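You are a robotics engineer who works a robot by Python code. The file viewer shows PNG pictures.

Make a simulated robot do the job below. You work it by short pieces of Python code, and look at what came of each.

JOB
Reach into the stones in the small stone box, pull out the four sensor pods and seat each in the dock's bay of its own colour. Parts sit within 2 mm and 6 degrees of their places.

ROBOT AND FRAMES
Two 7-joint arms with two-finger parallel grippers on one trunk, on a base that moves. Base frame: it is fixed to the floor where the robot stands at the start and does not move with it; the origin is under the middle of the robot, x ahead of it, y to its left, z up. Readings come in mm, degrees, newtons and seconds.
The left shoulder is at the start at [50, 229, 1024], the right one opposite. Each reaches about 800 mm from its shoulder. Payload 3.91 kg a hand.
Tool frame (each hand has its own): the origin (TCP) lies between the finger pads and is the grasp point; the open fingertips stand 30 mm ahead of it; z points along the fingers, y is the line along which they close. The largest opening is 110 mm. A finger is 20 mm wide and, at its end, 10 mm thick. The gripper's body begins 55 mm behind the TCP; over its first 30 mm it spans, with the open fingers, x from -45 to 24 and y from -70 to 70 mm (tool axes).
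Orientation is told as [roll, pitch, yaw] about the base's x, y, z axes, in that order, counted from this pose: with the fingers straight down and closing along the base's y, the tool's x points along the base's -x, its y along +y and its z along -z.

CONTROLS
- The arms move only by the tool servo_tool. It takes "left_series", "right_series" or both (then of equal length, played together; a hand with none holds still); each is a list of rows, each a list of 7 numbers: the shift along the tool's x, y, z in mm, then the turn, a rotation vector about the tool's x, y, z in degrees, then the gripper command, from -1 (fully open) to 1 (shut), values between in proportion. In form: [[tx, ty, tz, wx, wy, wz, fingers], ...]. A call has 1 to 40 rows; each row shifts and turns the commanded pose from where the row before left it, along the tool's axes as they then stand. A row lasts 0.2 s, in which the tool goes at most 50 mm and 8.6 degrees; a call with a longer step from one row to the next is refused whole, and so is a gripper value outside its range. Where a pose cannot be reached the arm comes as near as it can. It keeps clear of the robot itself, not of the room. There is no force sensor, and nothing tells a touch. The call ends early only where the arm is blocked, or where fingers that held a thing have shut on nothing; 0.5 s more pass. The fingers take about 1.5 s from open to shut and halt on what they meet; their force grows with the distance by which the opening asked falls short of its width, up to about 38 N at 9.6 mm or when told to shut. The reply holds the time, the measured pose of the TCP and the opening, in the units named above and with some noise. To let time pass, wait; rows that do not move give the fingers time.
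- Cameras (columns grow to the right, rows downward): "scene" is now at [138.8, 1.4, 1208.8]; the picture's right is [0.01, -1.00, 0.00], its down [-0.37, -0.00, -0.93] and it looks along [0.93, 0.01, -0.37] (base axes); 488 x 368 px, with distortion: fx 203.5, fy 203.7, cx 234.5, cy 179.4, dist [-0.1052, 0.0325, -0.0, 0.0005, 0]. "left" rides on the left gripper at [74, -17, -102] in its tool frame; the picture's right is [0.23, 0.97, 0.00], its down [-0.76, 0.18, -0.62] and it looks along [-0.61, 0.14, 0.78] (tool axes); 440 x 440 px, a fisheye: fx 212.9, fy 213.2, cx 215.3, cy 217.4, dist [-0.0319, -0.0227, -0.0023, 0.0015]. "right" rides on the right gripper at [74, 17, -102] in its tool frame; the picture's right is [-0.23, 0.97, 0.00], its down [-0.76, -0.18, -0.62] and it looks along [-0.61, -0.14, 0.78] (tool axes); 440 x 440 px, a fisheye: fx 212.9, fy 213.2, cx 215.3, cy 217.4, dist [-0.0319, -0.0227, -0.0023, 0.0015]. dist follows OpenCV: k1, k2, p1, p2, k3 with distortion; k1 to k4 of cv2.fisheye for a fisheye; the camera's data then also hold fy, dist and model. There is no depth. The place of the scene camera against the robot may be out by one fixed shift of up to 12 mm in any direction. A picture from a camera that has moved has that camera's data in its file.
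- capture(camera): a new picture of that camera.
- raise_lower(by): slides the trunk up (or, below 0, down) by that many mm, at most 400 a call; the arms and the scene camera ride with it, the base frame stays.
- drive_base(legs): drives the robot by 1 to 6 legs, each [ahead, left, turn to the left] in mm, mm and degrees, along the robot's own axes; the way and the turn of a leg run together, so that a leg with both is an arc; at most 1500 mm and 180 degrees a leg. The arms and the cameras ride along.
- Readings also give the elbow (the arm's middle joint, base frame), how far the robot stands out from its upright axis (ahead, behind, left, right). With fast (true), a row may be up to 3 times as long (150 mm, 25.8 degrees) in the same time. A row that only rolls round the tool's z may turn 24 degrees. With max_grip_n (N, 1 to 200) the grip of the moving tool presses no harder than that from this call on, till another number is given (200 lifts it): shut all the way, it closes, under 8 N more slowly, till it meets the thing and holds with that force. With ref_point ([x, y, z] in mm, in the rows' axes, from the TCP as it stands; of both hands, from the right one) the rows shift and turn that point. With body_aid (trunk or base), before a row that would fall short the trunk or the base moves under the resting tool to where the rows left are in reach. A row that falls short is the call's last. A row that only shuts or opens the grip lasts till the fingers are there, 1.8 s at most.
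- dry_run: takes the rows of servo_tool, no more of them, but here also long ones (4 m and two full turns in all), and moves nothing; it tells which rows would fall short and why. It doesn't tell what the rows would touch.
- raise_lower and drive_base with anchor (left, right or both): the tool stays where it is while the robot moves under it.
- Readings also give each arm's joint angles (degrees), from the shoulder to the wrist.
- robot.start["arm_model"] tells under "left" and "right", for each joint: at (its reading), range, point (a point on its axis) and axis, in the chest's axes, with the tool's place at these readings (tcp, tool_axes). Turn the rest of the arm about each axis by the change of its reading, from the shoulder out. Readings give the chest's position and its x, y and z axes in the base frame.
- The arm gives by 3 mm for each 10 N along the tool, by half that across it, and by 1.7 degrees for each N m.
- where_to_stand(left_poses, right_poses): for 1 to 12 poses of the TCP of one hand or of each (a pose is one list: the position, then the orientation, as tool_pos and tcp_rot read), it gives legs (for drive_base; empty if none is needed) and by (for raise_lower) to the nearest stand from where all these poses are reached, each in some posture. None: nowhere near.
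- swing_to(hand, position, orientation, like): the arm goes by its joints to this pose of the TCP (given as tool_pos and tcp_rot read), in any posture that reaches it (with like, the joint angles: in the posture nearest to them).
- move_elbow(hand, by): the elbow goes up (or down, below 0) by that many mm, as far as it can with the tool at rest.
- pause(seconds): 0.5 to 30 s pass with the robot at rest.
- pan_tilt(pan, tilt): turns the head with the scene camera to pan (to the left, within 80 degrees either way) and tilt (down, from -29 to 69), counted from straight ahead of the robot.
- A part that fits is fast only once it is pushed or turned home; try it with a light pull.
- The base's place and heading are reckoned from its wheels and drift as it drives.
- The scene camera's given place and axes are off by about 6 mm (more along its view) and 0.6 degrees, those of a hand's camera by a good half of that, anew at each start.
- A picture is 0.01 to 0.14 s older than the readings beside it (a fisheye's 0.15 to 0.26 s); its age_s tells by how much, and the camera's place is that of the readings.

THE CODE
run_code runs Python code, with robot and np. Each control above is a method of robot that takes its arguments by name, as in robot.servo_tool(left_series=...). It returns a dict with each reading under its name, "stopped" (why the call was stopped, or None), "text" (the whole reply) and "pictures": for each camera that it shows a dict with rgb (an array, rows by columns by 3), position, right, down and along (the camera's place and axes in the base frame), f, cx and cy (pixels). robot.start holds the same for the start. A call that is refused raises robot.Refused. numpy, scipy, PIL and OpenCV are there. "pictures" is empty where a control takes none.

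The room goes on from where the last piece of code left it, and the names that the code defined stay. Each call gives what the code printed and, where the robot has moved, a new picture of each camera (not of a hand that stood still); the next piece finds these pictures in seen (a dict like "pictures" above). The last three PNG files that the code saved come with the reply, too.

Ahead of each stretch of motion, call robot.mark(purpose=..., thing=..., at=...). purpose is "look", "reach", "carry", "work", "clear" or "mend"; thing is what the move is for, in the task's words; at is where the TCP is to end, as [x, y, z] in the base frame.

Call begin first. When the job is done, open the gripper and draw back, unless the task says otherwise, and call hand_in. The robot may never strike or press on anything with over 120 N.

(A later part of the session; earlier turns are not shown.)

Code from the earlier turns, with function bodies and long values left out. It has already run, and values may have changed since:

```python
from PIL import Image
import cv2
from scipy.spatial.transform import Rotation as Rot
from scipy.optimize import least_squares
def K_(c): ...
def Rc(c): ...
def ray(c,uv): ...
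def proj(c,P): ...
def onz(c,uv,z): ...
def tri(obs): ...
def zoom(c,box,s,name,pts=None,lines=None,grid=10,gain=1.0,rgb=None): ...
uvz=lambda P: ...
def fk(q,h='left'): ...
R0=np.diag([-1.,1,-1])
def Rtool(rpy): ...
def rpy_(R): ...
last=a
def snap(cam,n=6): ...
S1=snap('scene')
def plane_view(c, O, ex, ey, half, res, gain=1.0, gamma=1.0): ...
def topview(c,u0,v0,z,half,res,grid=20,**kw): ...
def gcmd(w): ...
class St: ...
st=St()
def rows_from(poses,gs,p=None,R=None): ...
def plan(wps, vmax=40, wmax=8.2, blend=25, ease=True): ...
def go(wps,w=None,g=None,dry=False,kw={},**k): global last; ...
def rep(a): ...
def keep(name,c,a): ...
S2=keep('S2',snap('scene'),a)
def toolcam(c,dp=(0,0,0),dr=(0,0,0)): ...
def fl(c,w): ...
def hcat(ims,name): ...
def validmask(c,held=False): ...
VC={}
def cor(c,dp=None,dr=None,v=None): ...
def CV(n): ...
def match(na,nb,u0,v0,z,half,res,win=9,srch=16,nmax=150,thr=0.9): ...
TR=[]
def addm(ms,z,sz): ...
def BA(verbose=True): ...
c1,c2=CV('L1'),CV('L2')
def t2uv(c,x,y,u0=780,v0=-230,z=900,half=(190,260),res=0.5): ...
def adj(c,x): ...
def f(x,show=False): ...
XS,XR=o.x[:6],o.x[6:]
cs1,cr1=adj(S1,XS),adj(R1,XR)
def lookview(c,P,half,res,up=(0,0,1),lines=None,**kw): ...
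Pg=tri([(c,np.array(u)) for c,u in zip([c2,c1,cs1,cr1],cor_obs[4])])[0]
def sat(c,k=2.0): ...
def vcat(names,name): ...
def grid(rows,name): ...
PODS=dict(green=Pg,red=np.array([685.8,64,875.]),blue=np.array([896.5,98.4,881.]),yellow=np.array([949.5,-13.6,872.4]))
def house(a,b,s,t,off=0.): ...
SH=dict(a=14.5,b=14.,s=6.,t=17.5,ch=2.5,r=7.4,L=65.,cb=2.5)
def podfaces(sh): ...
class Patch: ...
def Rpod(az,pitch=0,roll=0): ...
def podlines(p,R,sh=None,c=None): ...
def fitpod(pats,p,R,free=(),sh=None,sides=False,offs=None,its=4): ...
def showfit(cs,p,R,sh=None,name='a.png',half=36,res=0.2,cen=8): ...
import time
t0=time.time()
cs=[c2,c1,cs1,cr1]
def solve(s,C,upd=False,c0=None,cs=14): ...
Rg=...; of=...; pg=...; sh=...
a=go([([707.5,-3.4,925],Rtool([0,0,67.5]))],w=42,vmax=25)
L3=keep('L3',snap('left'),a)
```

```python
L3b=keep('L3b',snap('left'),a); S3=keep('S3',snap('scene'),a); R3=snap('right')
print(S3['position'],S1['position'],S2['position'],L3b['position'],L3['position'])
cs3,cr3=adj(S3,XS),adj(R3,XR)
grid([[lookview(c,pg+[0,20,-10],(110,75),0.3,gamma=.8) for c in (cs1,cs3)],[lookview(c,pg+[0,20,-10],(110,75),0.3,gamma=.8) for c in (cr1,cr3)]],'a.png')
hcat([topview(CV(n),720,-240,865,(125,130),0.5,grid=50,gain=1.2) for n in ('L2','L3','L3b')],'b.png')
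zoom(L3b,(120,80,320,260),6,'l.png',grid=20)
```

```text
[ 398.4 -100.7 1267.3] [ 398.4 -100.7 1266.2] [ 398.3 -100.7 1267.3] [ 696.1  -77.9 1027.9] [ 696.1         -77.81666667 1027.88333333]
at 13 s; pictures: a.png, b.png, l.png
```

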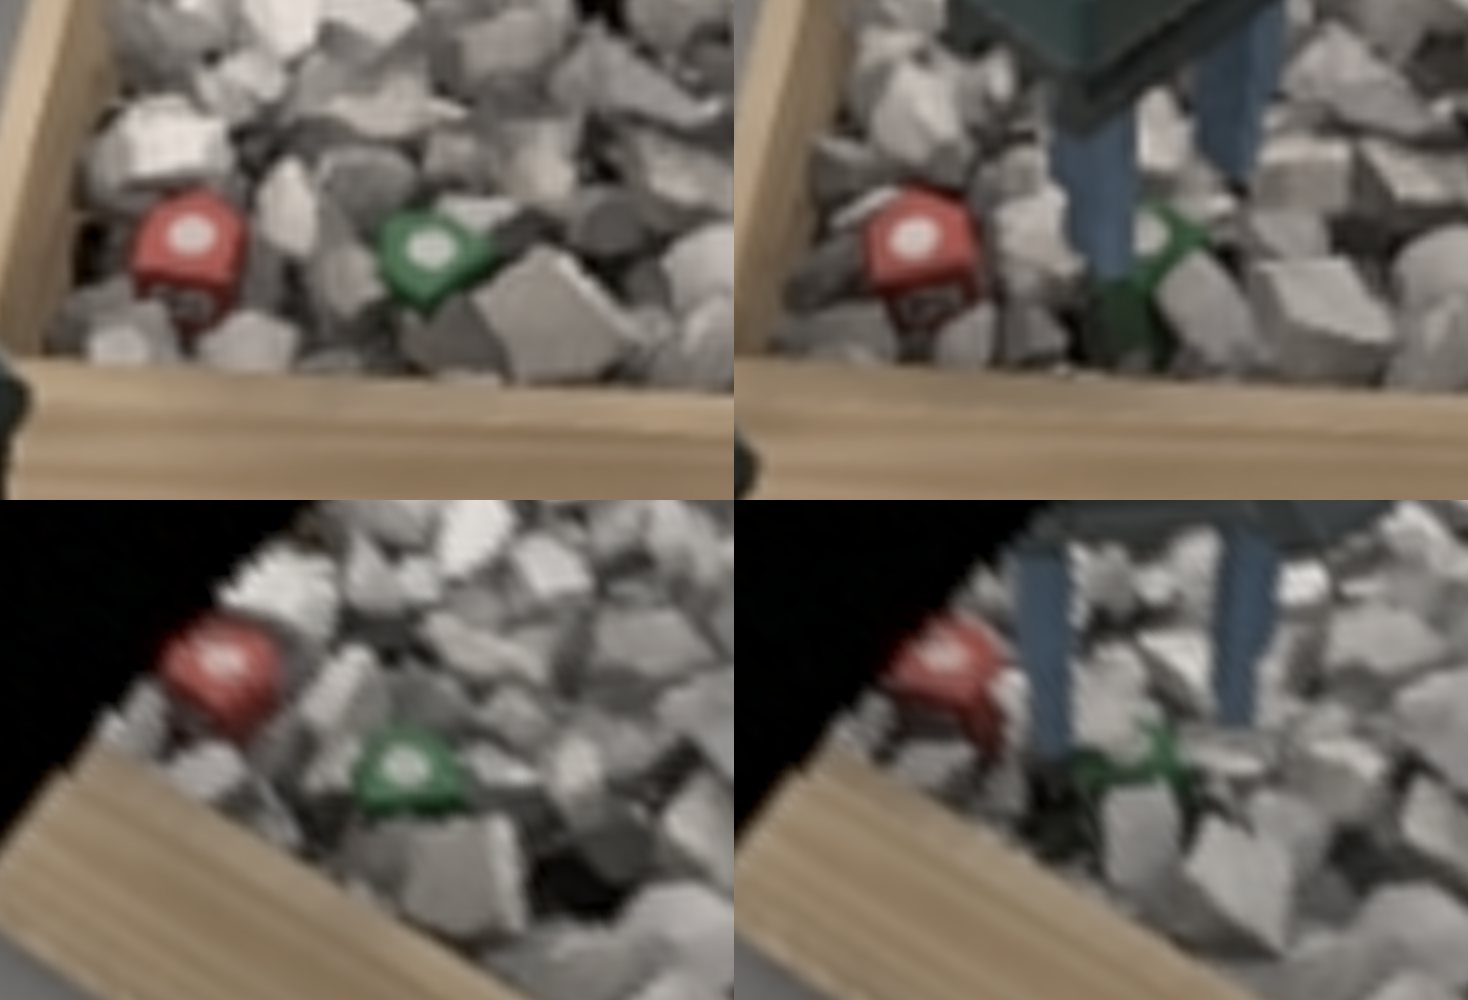

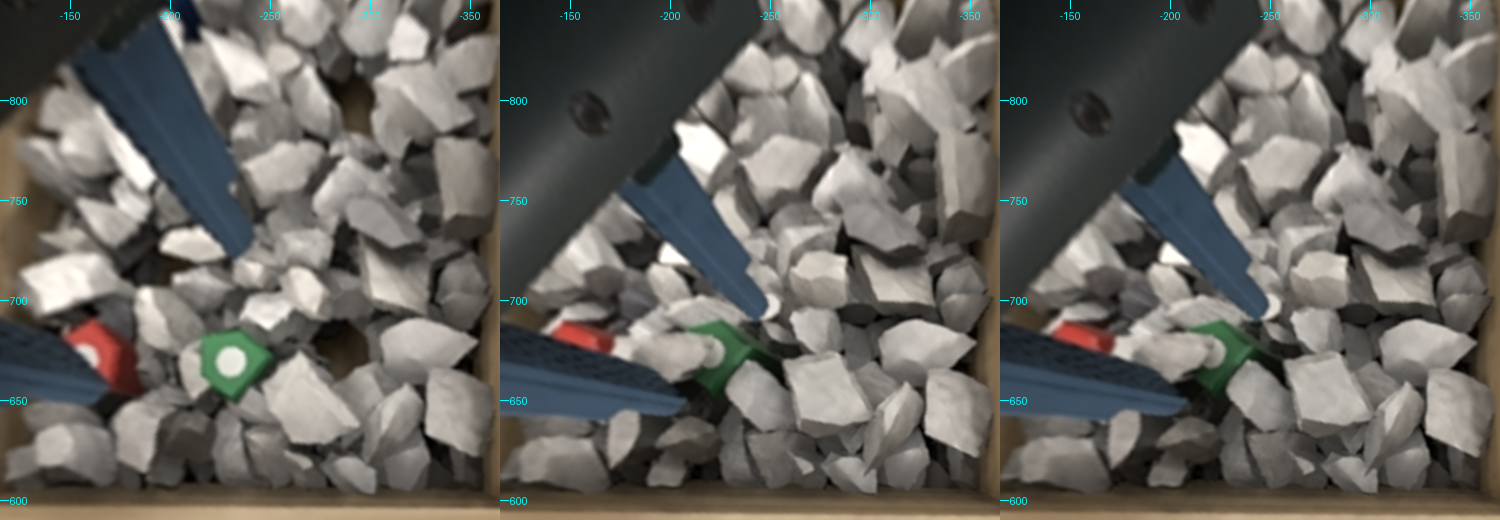

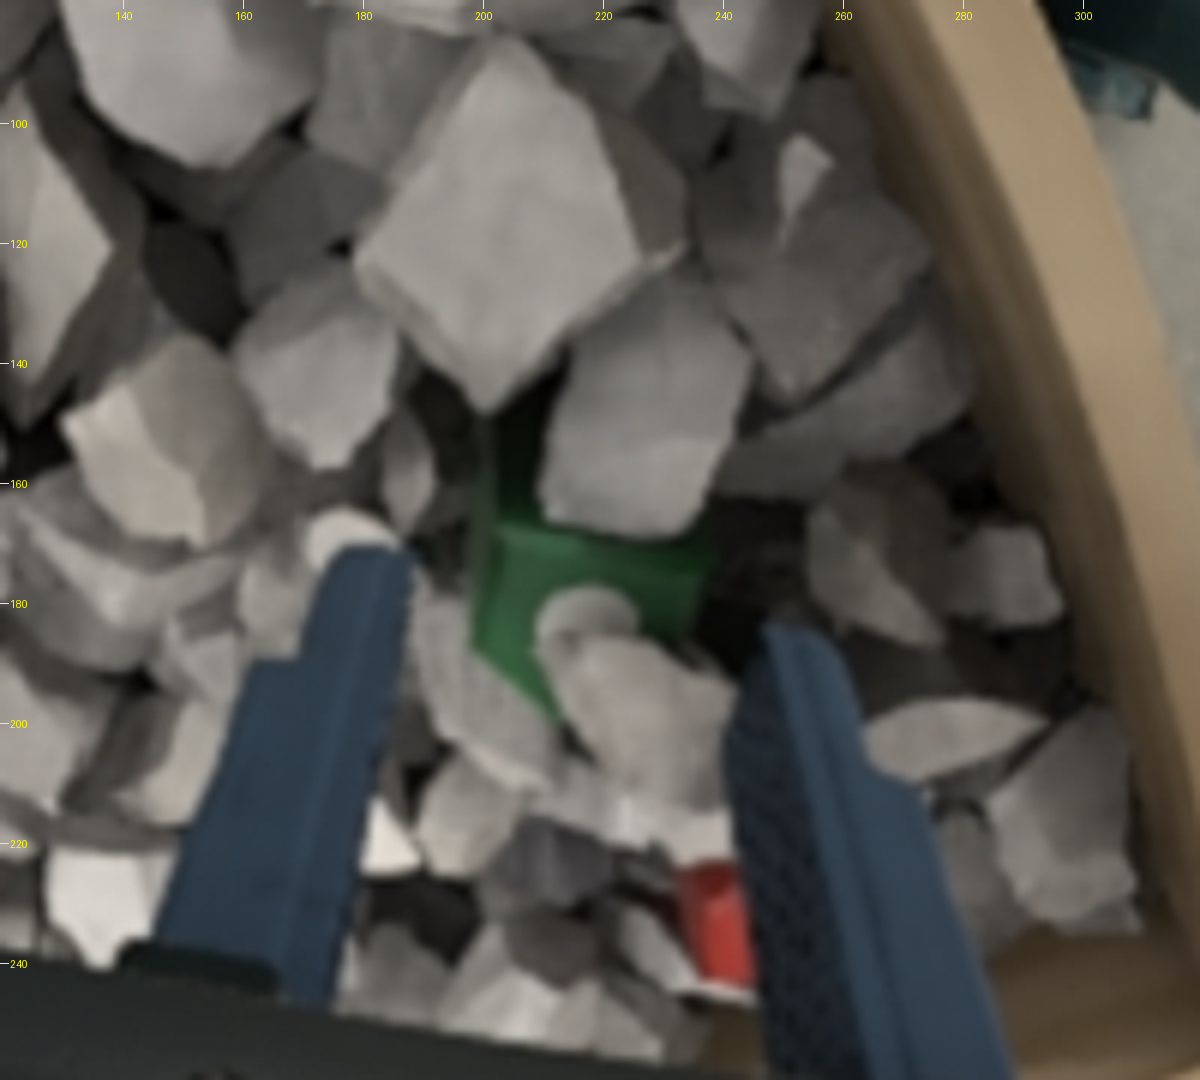

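```python
TR[:]=[t for t in TR if all(n!='L3' for n,_ in t[0])]; P=BA(); VC.pop('L3',None)
c3=CV('L3b'); print(c3['pt'],rpy_(c3['Rt']))
SH.update(a=14.7,b=13.3,s=7.6,t=20.5,ch=2.0,r=7.2)
mk=np.ones((440,440),np.uint8)
cv2.fillPoly(mk,[np.array([(208,191),(216,183),(226,182),(245,188),(260,180),(260,230),(212,230),(211,200)]),np.array([(207,130),(207,168),(222,171),(234,171),(240,160),(250,130)]),np.array([(150,165),(191,165),(186,230),(150,230)])],0)
pa=Patch(c3,pg,24,sig=.9); pa.m0=mk[pa.y0:pa.y1,pa.x0:pa.x1]
pg2,Rg2,_,_=fitpod([pa],pg,Rg,offs=[.01])
def fingerfoot(p,R,w):
    return [np.array([(x,sg*(w/2+y),30) for x,y in ((-10,0),(10,0),(10,10),(-10,10),(-10,0))])@R.T+p for sg in (-1,1)]
Rt=Rtool([0,0,67.5]); pt=pg-2.5*Rg[:,0]+[0,0,10]
grid([[lookview(c3,pg,45,0.15,gamma=.55,lines=podlines(p_,R_,None,c3)+fingerfoot(pt,Rt,41)+fingerfoot(pt+[0,0,20],Rt,41)) for p_,R_ in ((pg,Rg),(pg2,Rg2))],
 [lookview(c,pg,45,0.15,gamma=.55,lines=podlines(pg,Rg,None,c)+fingerfoot(pt,Rt,41)) for c in (cs3,cr3)]],'a.png')
```

```text
mount [ 2.02 -1.18 -1.42 -0.25  0.61  0.15] sd [0.92 0.85 0.9  0.17 0.18 0.29] med err 0.081
L1 [0.01 0.24 0.11 0.02 0.01 0.06]
L2 [-0.01 -0.24 -0.23 -0.01 -0.   -0.07]
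[708.47614741  -2.90998191 925.90677394] [1.06223399e-01 1.97288588e-02 6.73252241e+01]
p [710.2  13.2 859.3] az,pitch,roll [47.4  1.8 -9. ] {} sd [0.2 0.9 1.7 1.6 1.9 1.7] cost 100.8
at 13 s; pictures: a.png
```

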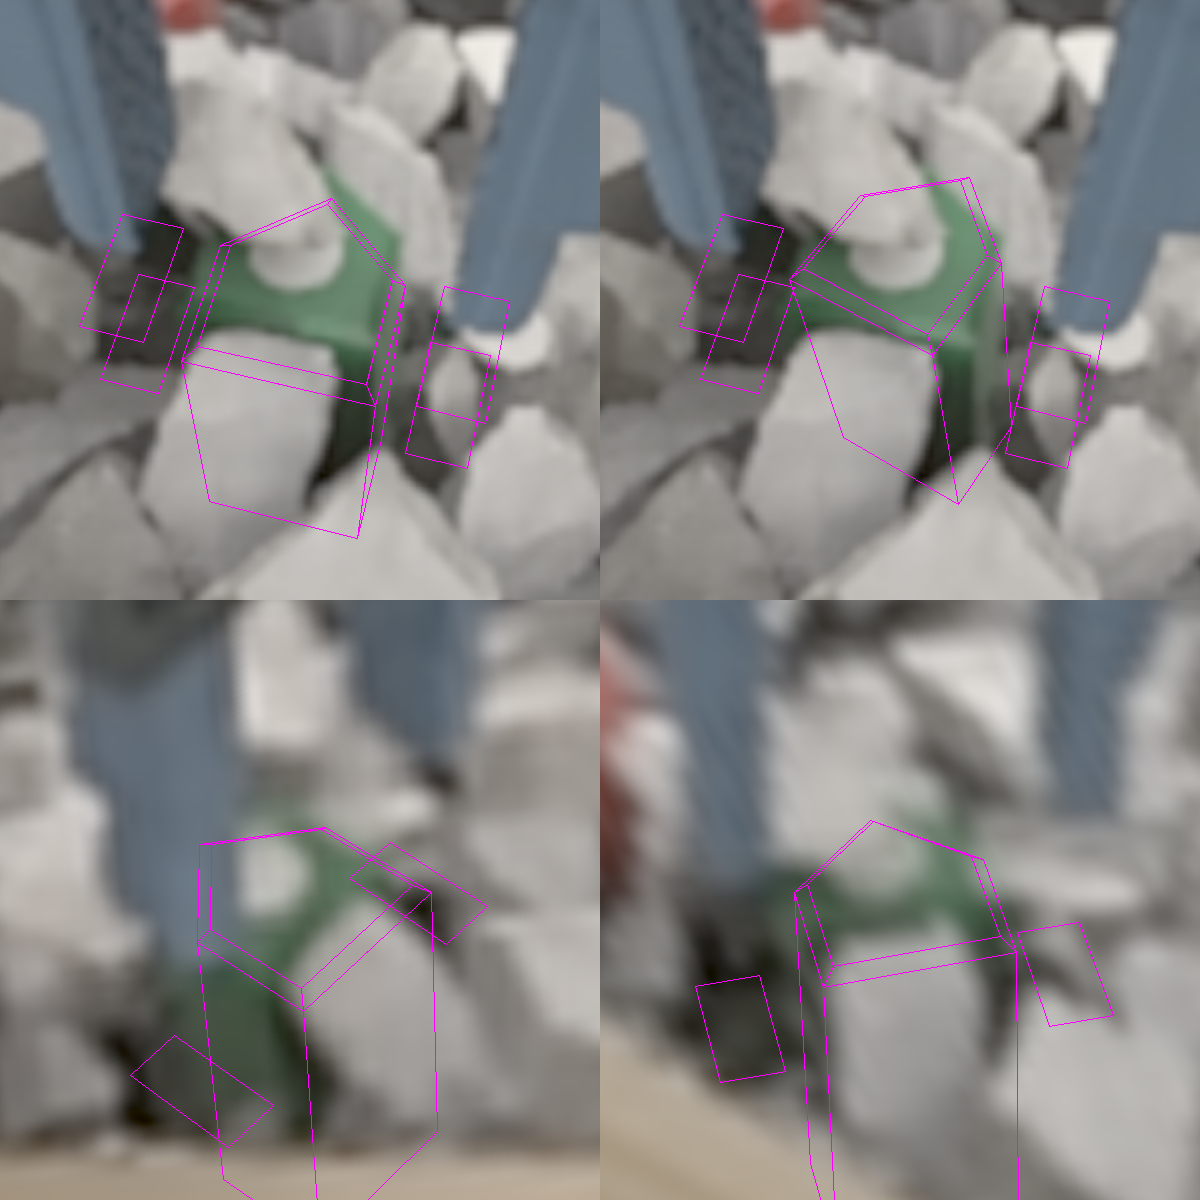

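```python
def lv2uv(c,P,half,res,x,y,up=(0,0,1)):
    hx,hy=(half,half) if np.isscalar(half) else half
    d=np.array(P)-c['position']; d/=np.linalg.norm(d); ex=np.cross(d,up); ex/=np.linalg.norm(ex); ey=np.cross(ex,d)
    return proj(c,P+ex*(x*res-hx)+ey*(hy-y*res))
Pn,e=tri([(c,lv2uv(c,pg,45,.15,*xy)) for c,xy in ((c3,(297,256)),(cs3,(262,275)),(cr3,(280,262)))]); print(Pn,e)
def pm(c,P,sig,polys,rad=24):
    mk=np.ones(c['rgb'].shape[:2],np.uint8)
    for p in polys: cv2.fillPoly(mk,[np.round(np.array(p)).astype(np.int32)],0)
    return Patch(c,P,rad,sig=sig,mask=mk)
LV=lambda c,pts:[lv2uv(c,pg,45,.15,*p) for p in pts]
def mkp():
  return [pm(c3,Pn,.9,[LV(c3,[(0,0),(330,0),(335,170),(348,235),(310,265),(240,265),(190,240),(0,270)]),LV(c3,[(0,330),(190,335),(225,318),(290,325),(345,350),(348,450),(400,445),(600,600),(0,600)])]),
  pm(cs3,Pn,.6,[LV(cs3,[(0,0),(310,0),(310,220),(255,240),(255,390),(0,390)]),LV(cs3,[(350,290),(280,370),(270,450),(150,470),(0,600),(600,600),(600,330)])]),
  pm(cr3,Pn,.8,[LV(cr3,[(0,0),(600,0),(600,250),(430,250),(310,190),(290,250),(0,290)]),LV(cr3,[(200,330),(360,300),(400,400),(600,400),(600,600),(0,600),(0,400)])])]
for init in (Rpod(66,8,-6),Rpod(60,12,-10)):
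    pg2,Rg2,_,of=fitpod(mkp(),Pn,init,offs=[.2,1,1],sides=True)
showfit([c3,cs3,cr3],pg2,Rg2,half=40,res=.16)
```

```text
[707.81277399   2.52306898 878.12305623] [array([-0.1,  0.1]), array([0., 0.]), array([ 0., -0.])]
p [708.6   4.7 877.5] az,pitch,roll [ 63.2 -10.5  -2.9] {} sd [0.3 0.6 1.1 0.5 0.9 0.7] cost 282.0
p [708.6   4.8 877.5] az,pitch,roll [ 63.1 -10.5  -2.8] {} sd [0.3 0.6 1.1 0.5 0.9 0.7] cost 282.3
at 13 s; pictures: a.png
```

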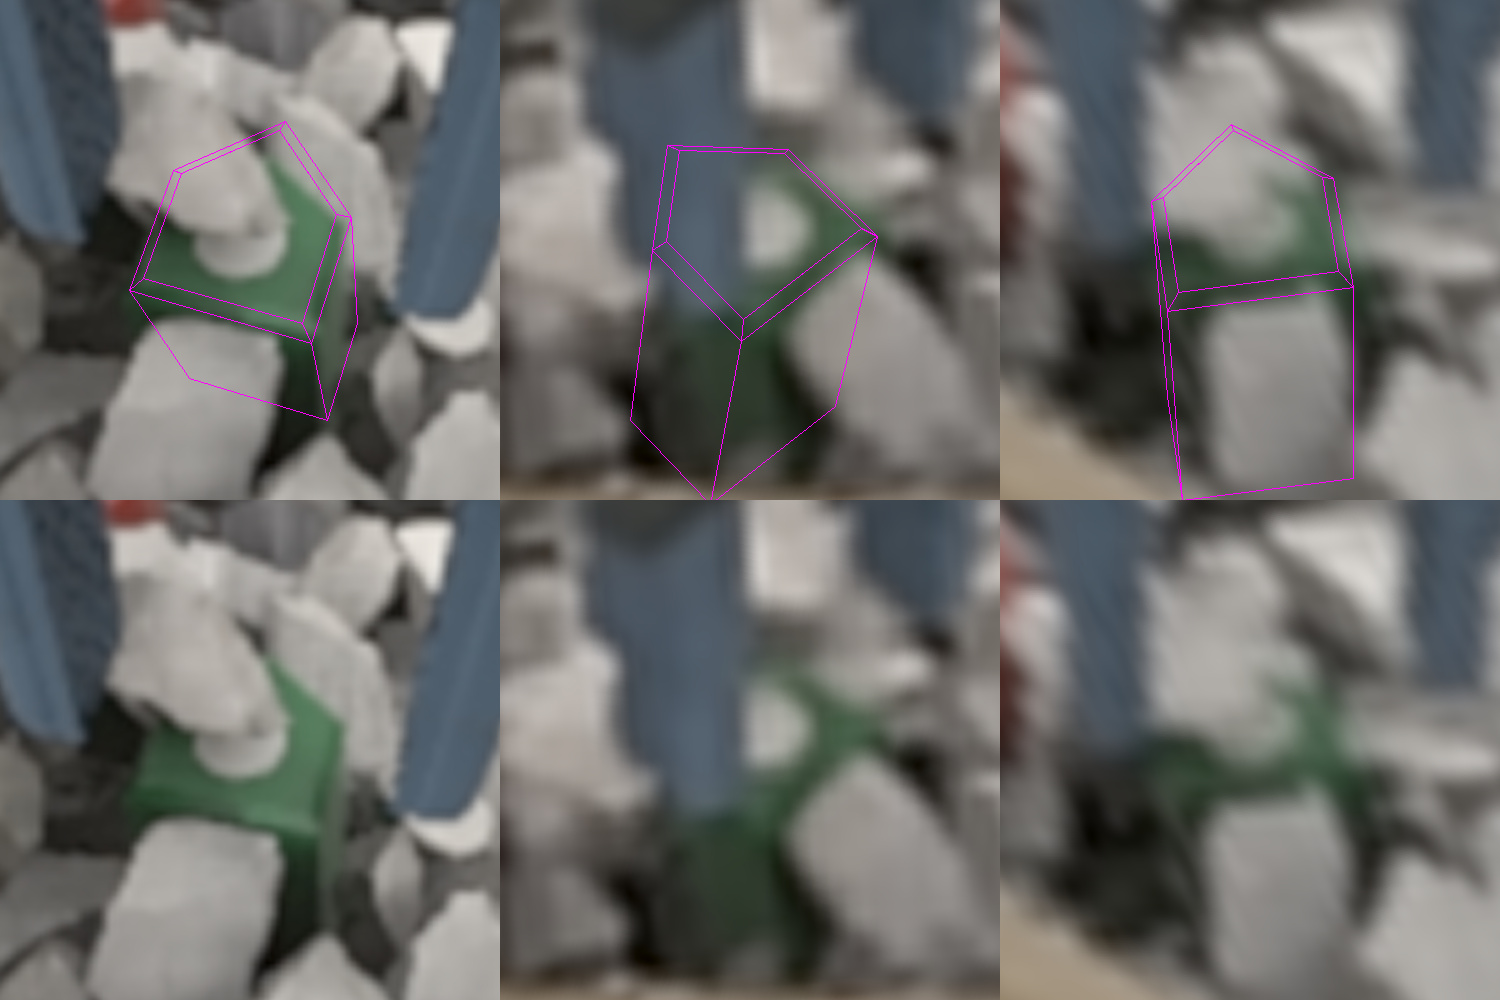

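```python
def fitpts(obs,p,R,sh=None,prior=(20,20,20,30,30,30),lines=()):
    def un(x): return p+x[:3],R@Rot.from_rotvec(x[3:],degrees=True).as_matrix()
    def f(x):
        q,Q=un(x); e=[(proj(c,Q@np.array(m,float)+q)-uv)/sg for c,m,uv,sg in obs]
        for c,m0,m1,uv,sg in lines:
            n=np.cross(Q@np.array(m0,float)+q-c['position'],Q@np.array(m1,float)+q-c['position']); e.append([ray(c,uv)@n/np.linalg.norm(n)*c['f']/sg])
        return np.r_[np.concatenate(e),x/prior]
    o=least_squares(f,np.zeros(6)); q,Q=un(o.x); sd=np.sqrt(np.diag(np.linalg.inv(o.jac.T@o.jac)))
    print('p',q.round(1),Rot.from_matrix(Q).as_euler('ZYX',degrees=True).round(1),'sd',sd.round(1),'res',o.fun[:-6].round(1)); return q,Q
A,B,S_,T_=14.7,13.3,7.6,20.5
u=lambda c,x,y: lv2uv(c,pg,45,.15,x,y)
pg2,Rg2=fitpts([(c3,(0,0,0),u(c3,297,254),.5),(cs3,(0,0,0),u(cs3,262,275),.5),(cr3,(0,0,0),u(cr3,280,262),.5),(c3,(S_,-A,-2),u(c3,402,238),.7),(c3,(-B,-A,-2),u(c3,376,357),.7),(c3,(-B,A,-2),u(c3,185,322),1),(cs3,(-B,-A,-2),u(cs3,420,268),.6),(cs3,(-B,A,-2),u(cs3,277,388),.6)],Pn,Rpod(70,8,-3),
  lines=[(c3,(-B,-A,0),(-B,-A,-50),u(c3,373,440),.7),(c3,(S_,-A,-2),(T_,0,-2),u(c3,330,168),.7),(cs3,(-B,A,0),(-B,A,-50),u(cs3,283,470),.5)])
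showfit([c3,cs3,cr3],pg2,Rg2,half=40,res=.16)
```

```text
p [707.6   2.  878.9] [69.7  3.9 -2.5] sd [0.3 0.6 1.1 1.5 2.4 1.4] res [ 0.1 -0.9  0.5 -0.   0.1  0.1  0.  -0.1 -0.4  0.1  0.9 -0.  -2.3 -1.
 -0.3 -0.2 -0.2 -0.8  0.3]
at 13 s; pictures: a.png
```

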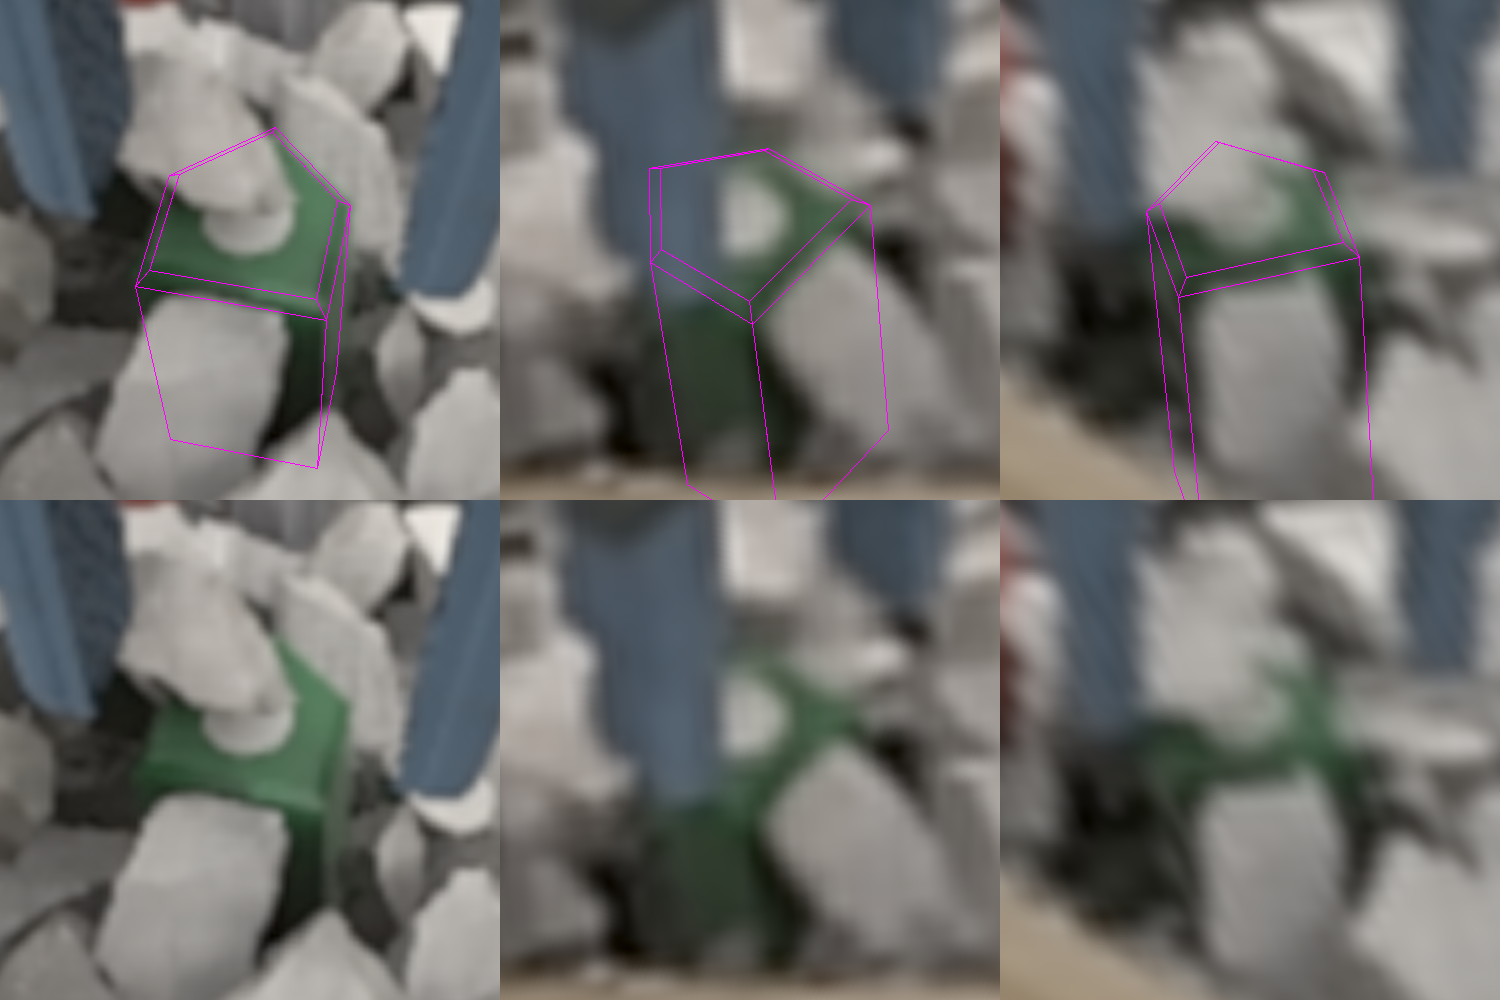

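```python
def sync(c):
    c=cor(c); print('sync: actual-cmd',(c['pt']-st.p).round(2),Rot.from_matrix(c['Rt']@st.R.T).as_rotvec(degrees=True).round(2)); st.p=c['pt'].copy(); st.R=c['Rt'].copy()
sync(L3b)
pp=np.array([707.7,2.3,878.]); Rp=Rpod(69.5,5,-2.5); Rt=Rp@R0
G=pp+Rp@[-3,0,8]
robot.mark(purpose="reach",thing="green sensor pod",at=G.tolist())
a=go([(G+Rp[:,2]*26,Rt),(G,Rt)],vmax=9,blend=6)
L4=keep('L4',snap('left'),a); c4=CV('L4'); print(c4['pt'],rpy_(c4['Rt']))
zoom(L4,(120,100,320,270),6,'l.png',grid=20,gain=1.5)
```

```text
sync: actual-cmd [0.98 0.49 0.91] [ 0.02  0.11 -0.17]
stopped None t 14.5 
 cmd [7.066e+02 3.000e-01 8.862e+02] [-2.5  5.  69.5] 
 meas [706.4, 1.1, 887.4] [-3.2, 4.8, 69.3] w 40.9 
 q [102.4, 81.7, -114.0, 133.5, -96.9, 74.6, -33.1] elbow [620.5, 304.2, 1131.4] chest [288.0, -129.2, 1124.5]
[ 7.08000972e+02 -3.01594888e-01  8.87835579e+02] [-3.30687723  4.77491268 69.2889647 ]
at 17 s; pictures: scene, left, l.png
```

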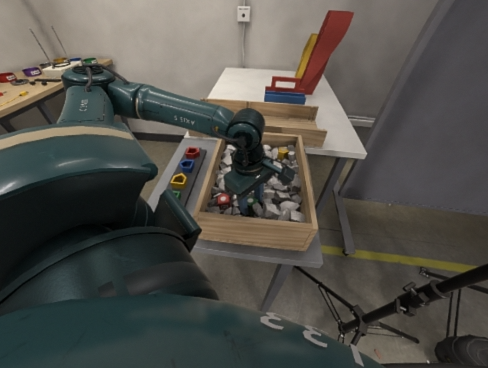

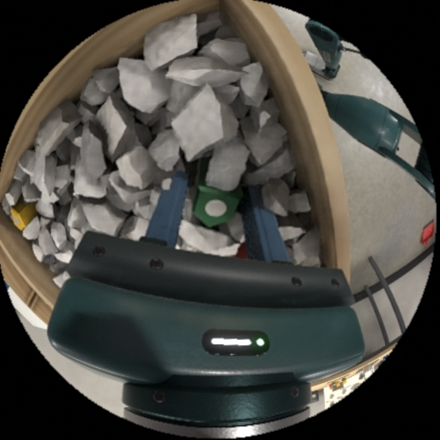

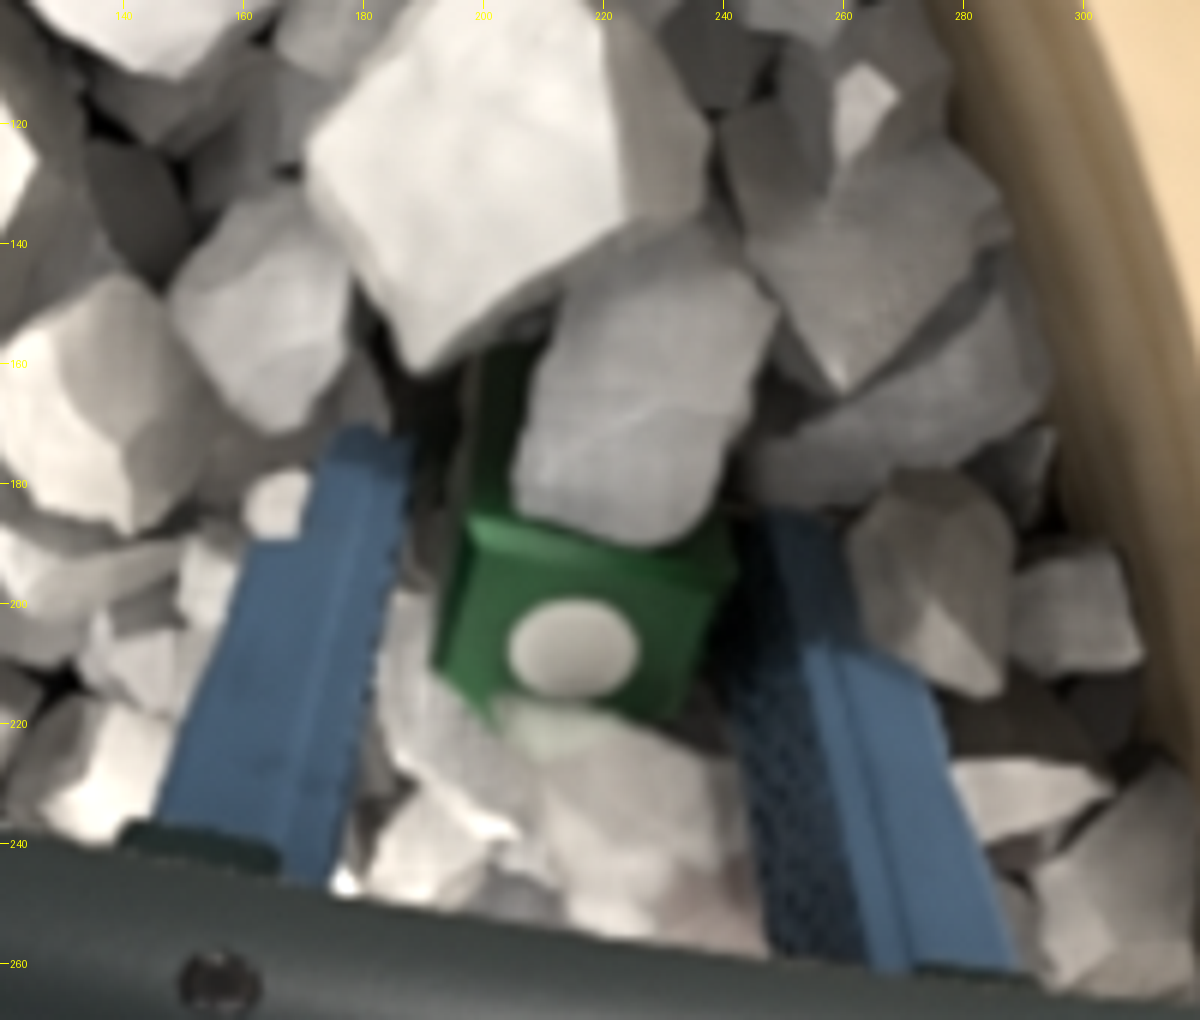

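```python
def grip(g,**kw):
    global last
    a=robot.servo_tool(left_series=[[0,0,0,0,0,0,g]],**kw); st.g=g; last=a; rep(a); return a
robot.mark(purpose="reach",thing="green sensor pod",at=G.tolist())
a=grip(1.0)
if 24<a['left_gripper_width']<32:
    up=G+[0,5,110]
    robot.mark(purpose="work",thing="green sensor pod",at=up.tolist())
    a=go([(G+Rp[:,2]*45,Rt),(up,Rtool([0,0,80]))],vmax=14,blend=15)
    L5=keep('L5',snap('left'),a); L5['held']=1; S5=keep('S5',snap('scene'),a); R5=snap('right')
    c5=CV('L5'); print(c5['pt'],rpy_(c5['Rt']))
    Pm=c5['pt']+c5['Rt']@[0,0,35]
    hcat([lookview(c,Pm,(40,55),0.16,gamma=.7) for c in (c5,adj(S5,XS),adj(R5,XR))],'a.png')
```

```text
stopped None t 18.4 
 cmd [7.066e+02 3.000e-01 8.862e+02] [-2.5  5.  69.5] 
 meas [707.0, 0.8, 886.9] [-3.2, 4.9, 69.3] w 29.6 
 q [102.3, 81.7, -114.0, 133.4, -96.8, 74.5, -33.2] elbow [620.5, 304.2, 1131.4] chest [288.1, -129.3, 1124.3]
stopped None t 21.2 
 cmd [706.6   5.3 996.2] [ 0.  0. 80.] 
 meas [705.3, 5.6, 994.4] [0.2, 0.0, 79.7] w 29.3 
 q [118.8, 78.3, -107.3, 131.8, -78.4, 94.5, -21.6] elbow [628.8, 294.3, 1160.1] chest [287.2, -129.6, 1123.7]
[706.11635537   3.88614797 995.04738705] [1.66202391e-02 9.63548871e-02 7.99527020e+01]
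at 23 s; pictures: scene, left, a.png
```

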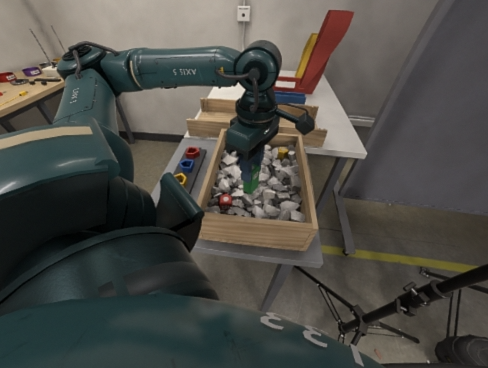

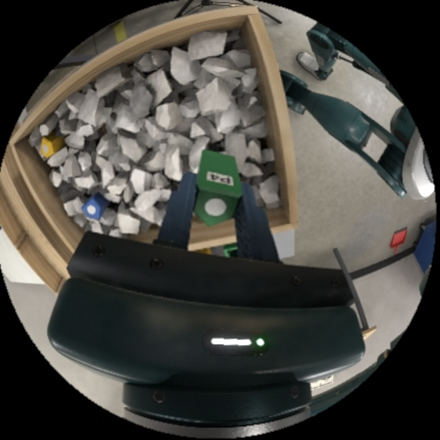

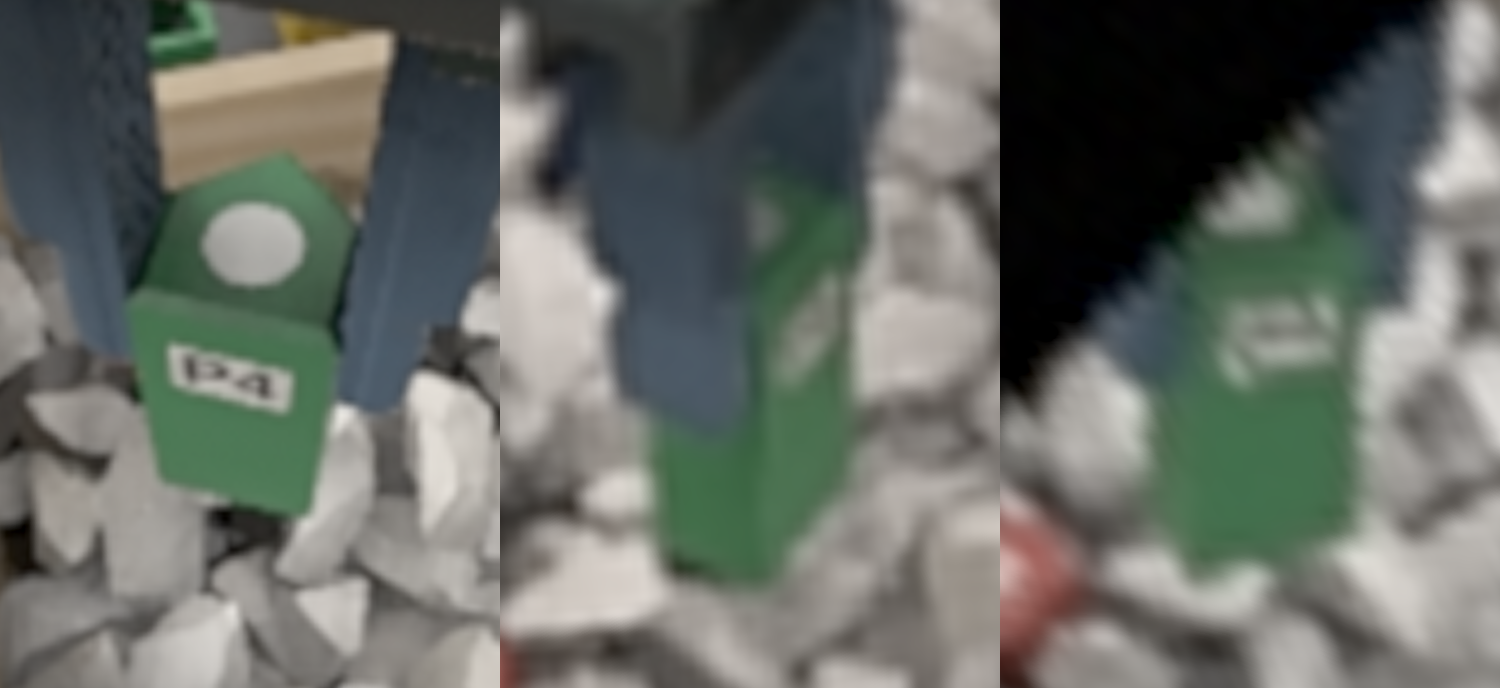

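```python
from scipy.ndimage import map_coordinates
def findedges(c,A,B,rng=2.5,t0=.15,t1=.85,step=1.2,ming=4,chan=None):
    A,B=np.array(A,float),np.array(B,float); Lp=np.linalg.norm(proj(c,A)-proj(c,B)); n=max(2,int(Lp*(t1-t0)/step))
    ts=np.linspace(t0,t1,n); p=proj(c,A+ts[:,None]*(B-A)); d=proj(c,A+(ts[:,None]+.01)*(B-A))-p; d/=np.linalg.norm(d,axis=1)[:,None]; nr=np.c_[-d[:,1],d[:,0]]
    ss=np.arange(-rng-.5,rng+.51,.1); Q=p[:,None]+ss[None,:,None]*nr[:,None]
    if 'spl' not in c:
        from scipy.ndimage import spline_filter
        c['spl']=[spline_filter(c['rgb'][...,k].astype(float)) for k in range(3)]
    I=sum(np.stack([map_coordinates(c['spl'][k],[Q[...,1]+o*d[:,1:2],Q[...,0]+o*d[:,0:1]],order=3,prefilter=False) for k in range(3)],-1) for o in (-.6,0,.6))/3
    D=I[:,10:]-I[:,:-10]; g=np.linalg.norm(D,axis=2) if chan is None else abs(D@np.array(chan)); s2=ss[5:-5]; out=[]
    for i in range(n):
        k=[j for j in range(1,len(s2)-1) if g[i,j]>=g[i,j-1] and g[i,j]>g[i,j+1] and g[i,j]>max(ming,.4*g[i].max())]
        if k: j=min(k,key=lambda j:abs(s2[j])); out.append(p[i]+s2[j]*nr[i])
    return np.array(out).reshape(-1,2)
def podv(sh):
    z=lambda P,h: np.c_[P,np.full(len(P),h)]; H=lambda o: house(sh['a'],sh['b'],sh['s'],sh['t'],o)
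    v={}
    for k,R_ in zip('TSBE',[z(H(-sh['ch']),0),z(H(0),-sh['ch']),z(H(0),-sh['L']+sh['cb']),z(H(-sh['cb']),-sh['L'])]):
        for i in range(5): v[k+str(i)]=R_[i]
    for i,(y,zz) in enumerate([(-1,'l0'),(1,'l0'),(1,'l1'),(-1,'l1')]): v['L%d'%i]=np.array([-sh['b'],y*sh.get('lw',10),-sh.get(zz,15)])
    return v
def edgefit(views,p,R,sh,vf,free=(),prior=(10,10,10,15,15,15),its=4,rng=3,quiet=False,sp=3.):
    # views: (camera, [(v0,v1[,t0,t1[,chan]])], offset sigma)
    n=len(views); nf=len(free); x=np.zeros(6+nf+3*n)
    def un(x): return p+x[:3],R@Rot.from_rotvec(x[3:6],degrees=True).as_matrix(),{**sh,**{k:sh[k]+v for k,v in zip(free,x[6:6+nf])}},x[6+nf:].reshape(n,3)
    for it in range(its):
        q,Q,s_,of=un(x); v=vf(s_); E=[]
        for i,(c,es,_) in enumerate(views):
            for e in es:
                kw=dict(zip(('t0','t1','chan'),e[2:])); uv=findedges(c,Q@v[e[0]]+q+of[i],Q@v[e[1]]+q+of[i],rng=rng if it<2 else min(rng,1.5),**kw)
                if len(uv): E.append((i,e,uv,ray(c,uv)))
        def f(x,full=False):
            q,Q,s_,of=un(x); v=vf(s_); r=[]
            for i,e,uv,d in E:
                c=views[i][0]; o=q+of[i]-c['position']; nn=np.cross(Q@v[e[0]]+o,Q@v[e[1]]+o); r.append(d@nn/np.linalg.norm(nn)*c['f'])
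            if full: return r
            r=[np.sign(z)*np.sqrt(np.log1p((z/.4)**2))*.4/np.sqrt(.25**2+len(z)*.15**2) for z in r]
            return np.r_[np.concatenate(r),x[:6]/prior,x[6:6+nf]/sp,(of/np.array([w[2] for w in views])[:,None]).ravel()]
        o=least_squares(f,x); x=o.x
    q,Q,s_,of=un(x); sd=np.sqrt(np.diag(np.linalg.inv(o.jac.T@o.jac)))
    print('p',q.round(2),'az,pitch,roll',Rot.from_matrix(Q).as_euler('ZYX',degrees=True).round(2),{k:round(float(s_[k]),2) for k in free},'sd',sd[:6+nf].round(2))
    if not quiet: print('  ',' '.join('%d:%s-%s %.2f/%.2f'%(i,e[0],e[1],np.median(r),r.std()) for (i,e,_,_),r in zip(E,f(x,True))),'\n   offs',of.round(1).tolist())
    edgefit.E=E
    return q,Q,s_,of
def intool(c,p,R):
    pt=c['Rt'].T@(p-c['pt']); Rr=c['Rt'].T@R; print('in tool: top',pt.round(2),'axis',(-Rr[:,2]).round(4),'tip dir',Rr[:,0].round(3)); return pt,Rr
SH.update(a=15,b=13.5,s=7.5,t=20.5,ch=2,cb=2,L=66,lw=10,l0=10,l1=21)
cs5,cr5=adj(S5,XS),adj(R5,XR); GC=(-.5,1,-.5)
u=lambda c,x,y: lv2uv(c,Pm,(40,55),.16,x,y); v=podv(SH)
p0,Q0=fitpts([(c5,v['S4'],u(c5,130,310),.5),(c5,v['S0'],u(c5,337,348),.5),(c5,v['B4'],u(c5,160,481),.5),(c5,v['B0'],u(c5,309,516),.5),(c5,v['T2'],u(c5,283,155),.5)],c5['pt']-[0,0,9],c5['Rt']@R0)
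EB=[('S4','B4'),('S0','B0'),('B4','B0'),('S1','S2'),('S2','S3',.1,.7),('T4','T0'),('L0','L1'),('L1','L2'),('L2','L3'),('L3','L0')]
p1,Q1,sh1,of=edgefit([(c5,EB,.01),(cs5,[('S0','B0',.15,.9,GC),('S3','B3',.6,.9,GC),('B4','B0',.15,.85,GC)],1.5),(cr5,[('S0','B0',.3,.9,GC),('B4','B0',.15,.85,GC)],1.5)],p0,Q0,SH,podv,free=('s','t','L','lw','l0','l1'))
intool(c5,p1,Q1)
showfit([c5,cs5,cr5],p1,Q1,sh1,half=(38,45),res=.15,cen=28)
```

```text
p [706.4   9.6 979.3] [80.3  1.9  0.2] sd [0.2 0.8 1.2 0.4 0.5 0.6] res [-0.3  1.1 -0.2 -0.9  0.1 -0.2 -0.4  0.2  0.8 -0.1]
p [706.69   6.45 984.65] az,pitch,roll [77.97  1.3  -0.31] {'s': 7.2, 't': 19.09, 'L': 65.89, 'lw': 9.26, 'l0': 9.9, 'l1': 19.11} sd [0.18 0.69 1.24 0.4  0.76 0.53 0.56 0.74 1.68 0.13 0.34 0.51]
   0:S4-B4 -0.05/0.20 0:S0-B0 -0.20/0.50 0:B4-B0 0.10/0.35 0:S1-S2 -0.05/0.56 0:S2-S3 -0.00/0.09 0:T4-T0 0.00/0.19 0:L0-L1 -0.00/0.19 0:L1-L2 0.08/0.13 0:L2-L3 -0.01/0.52 0:L3-L0 -0.01/0.05 1:S0-B0 -0.09/0.27 1:S3-B3 0.00/0.15 1:B4-B0 -0.02/0.06 2:S0-B0 0.11/0.31 2:B4-B0 -0.05/0.20 
   offs [[0.0, -0.0, -0.0], [-0.2, 0.8, 0.2], [-0.2, 1.4, 1.0]]
in tool: top [-2.64 -0.12 10.39] axis [ 0.0211 -0.0049  0.9998] tip dir [-0.999 -0.035  0.021]
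at 23 s; pictures: a.png
```

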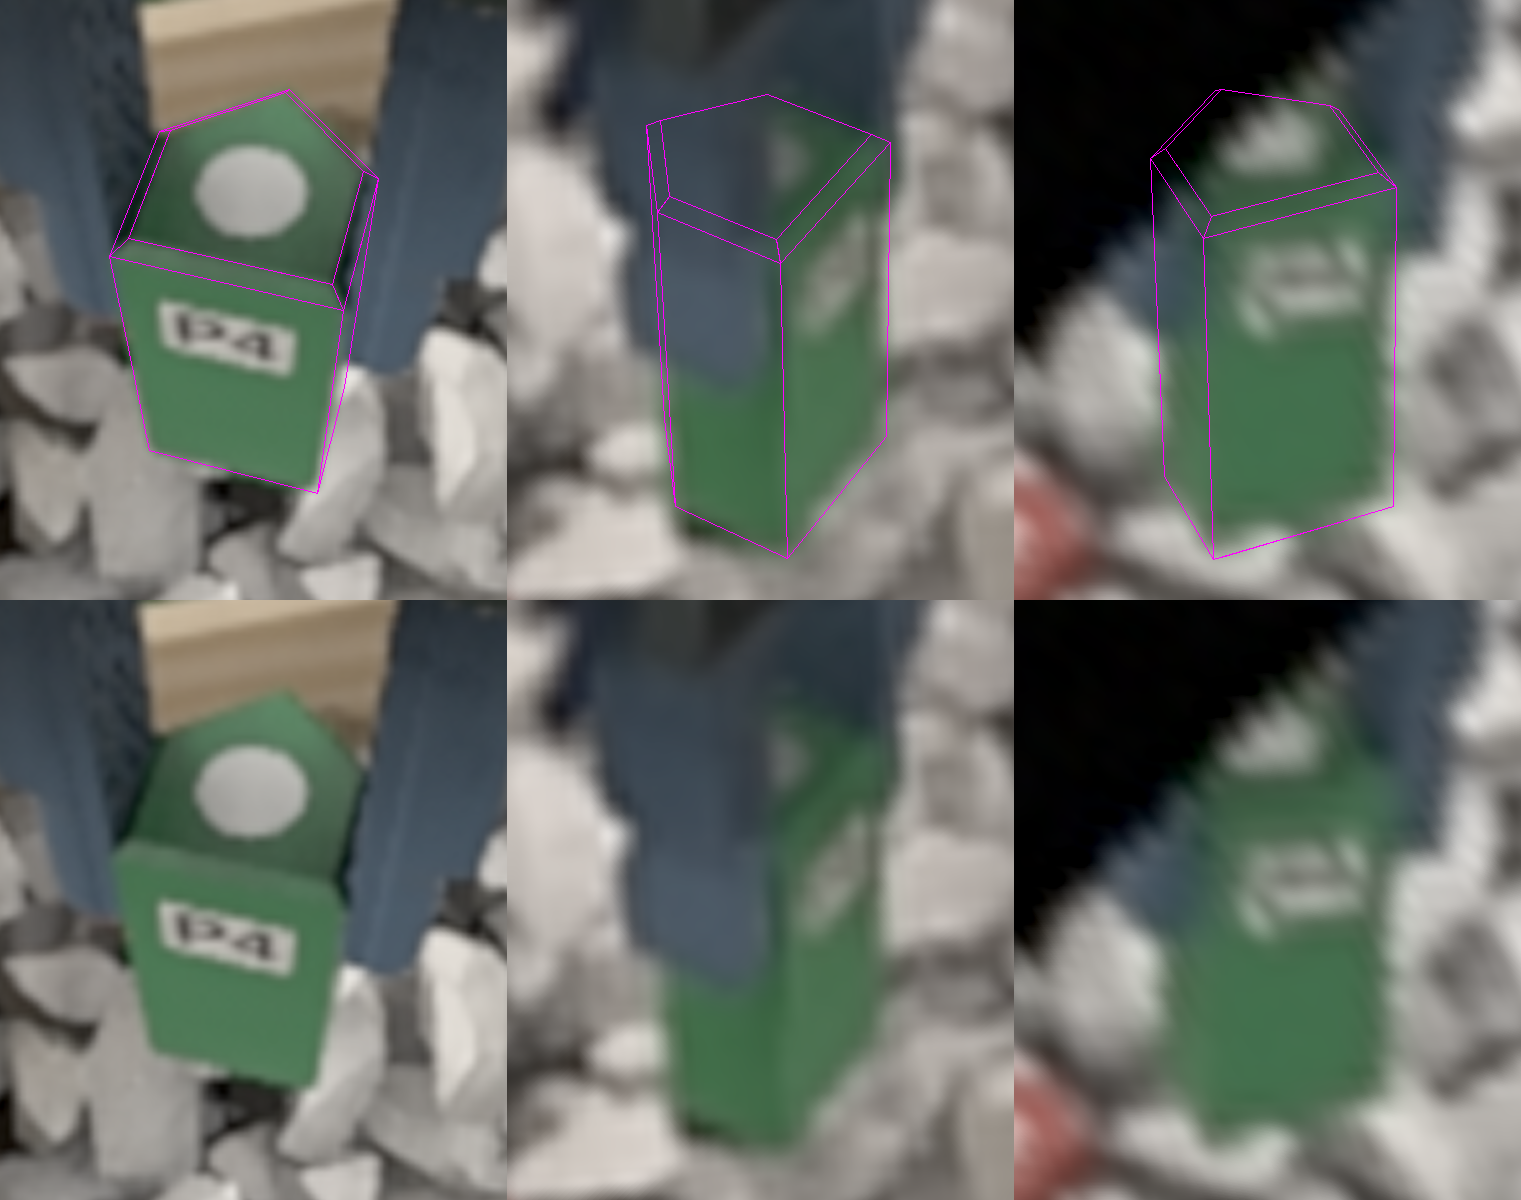

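```python
SH.update(sh1); HP,HR=intool(c5,p1,Q1)
c1=CV('L1')
for n,o in dict(y=[(349.2,85.5),(179.3,178.5)],b=[(358,112.5),(186.5,163.5)],r=[(364.5,136.5),(191.5,150.3)]).items():
    P,e=tri(list(zip((c1,cs1),o))); print(n,P.round(1),uvz(P),e)
Pb=onz(c1,(338.3,58.8),838); print(Pb,uvz(Pb))
go([([680,110,1012],Rtool([0,0,140])),([Pb[0],Pb[1],990],Rtool([0,0,198.5]))],dry=True,blend=60)
```

```text
in tool: top [-2.64 -0.12 10.39] axis [ 0.0211 -0.0049  0.9998] tip dir [-0.999 -0.035  0.021]
y [723.7 240.9 833.6] [763.  -8. 834.] [array([-0.3, -0. ]), array([-0.2, -0.2])]
b [792.5 263.6 832.4] [835.  -9. 832.] [array([-0.4, -0. ]), array([-0.3, -0.2])]
r [856.2 286.1 835.1] [903.  -8. 835.] [array([-0., -0.]), array([-0., -0.])]
[656.77072701 218.88153617 838.        ] [692.  -7. 838.]
17 rows every row is in reach
at 23 s; pictures: scene
```

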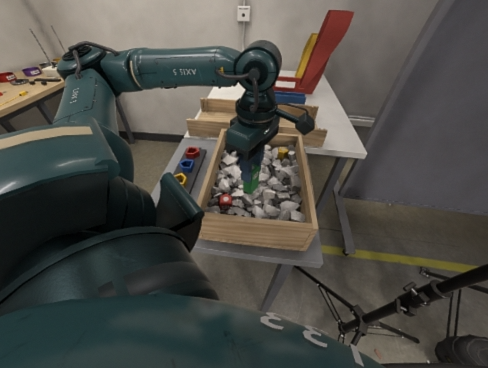

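```python
sync(L5)
robot.mark(purpose="carry",thing="green sensor pod",at=[659,221,985])
a=go([([683,110,1012],Rtool([0,0,140])),([659,221,985],Rtool([0,0,199]))],blend=60)
L6=keep('L6',snap('left'),a); L6['held']=1; S6=keep('S6',snap('scene'),a)
c6=CV('L6'); print(c6['pt'],rpy_(c6['Rt']))
hcat([topview(c,790,-8,834,(55,160),0.25) for c in (c6,c1,cs1,adj(S6,XS))],'a.png')
```

```text
sync: actual-cmd [-0.45 -1.39 -1.18] [-0.09  0.03 -0.05]
stopped None t 26.6 
 cmd [659. 221. 985.] [   0.    0. -161.] 
 meas [658.0, 222.0, 986.6] [0.0, 0.1, -160.9] w 29.3 
 q [91.2, 125.3, -79.0, 131.7, -82.6, 99.2, 51.4] elbow [398.8, 365.0, 1123.7] chest [287.2, -129.5, 1123.7]
[659.57787255 222.52922619 985.07108134] [ 4.11575690e-02  2.26216000e-01 -1.60940291e+02]
at 28 s; pictures: scene, left, a.png
```

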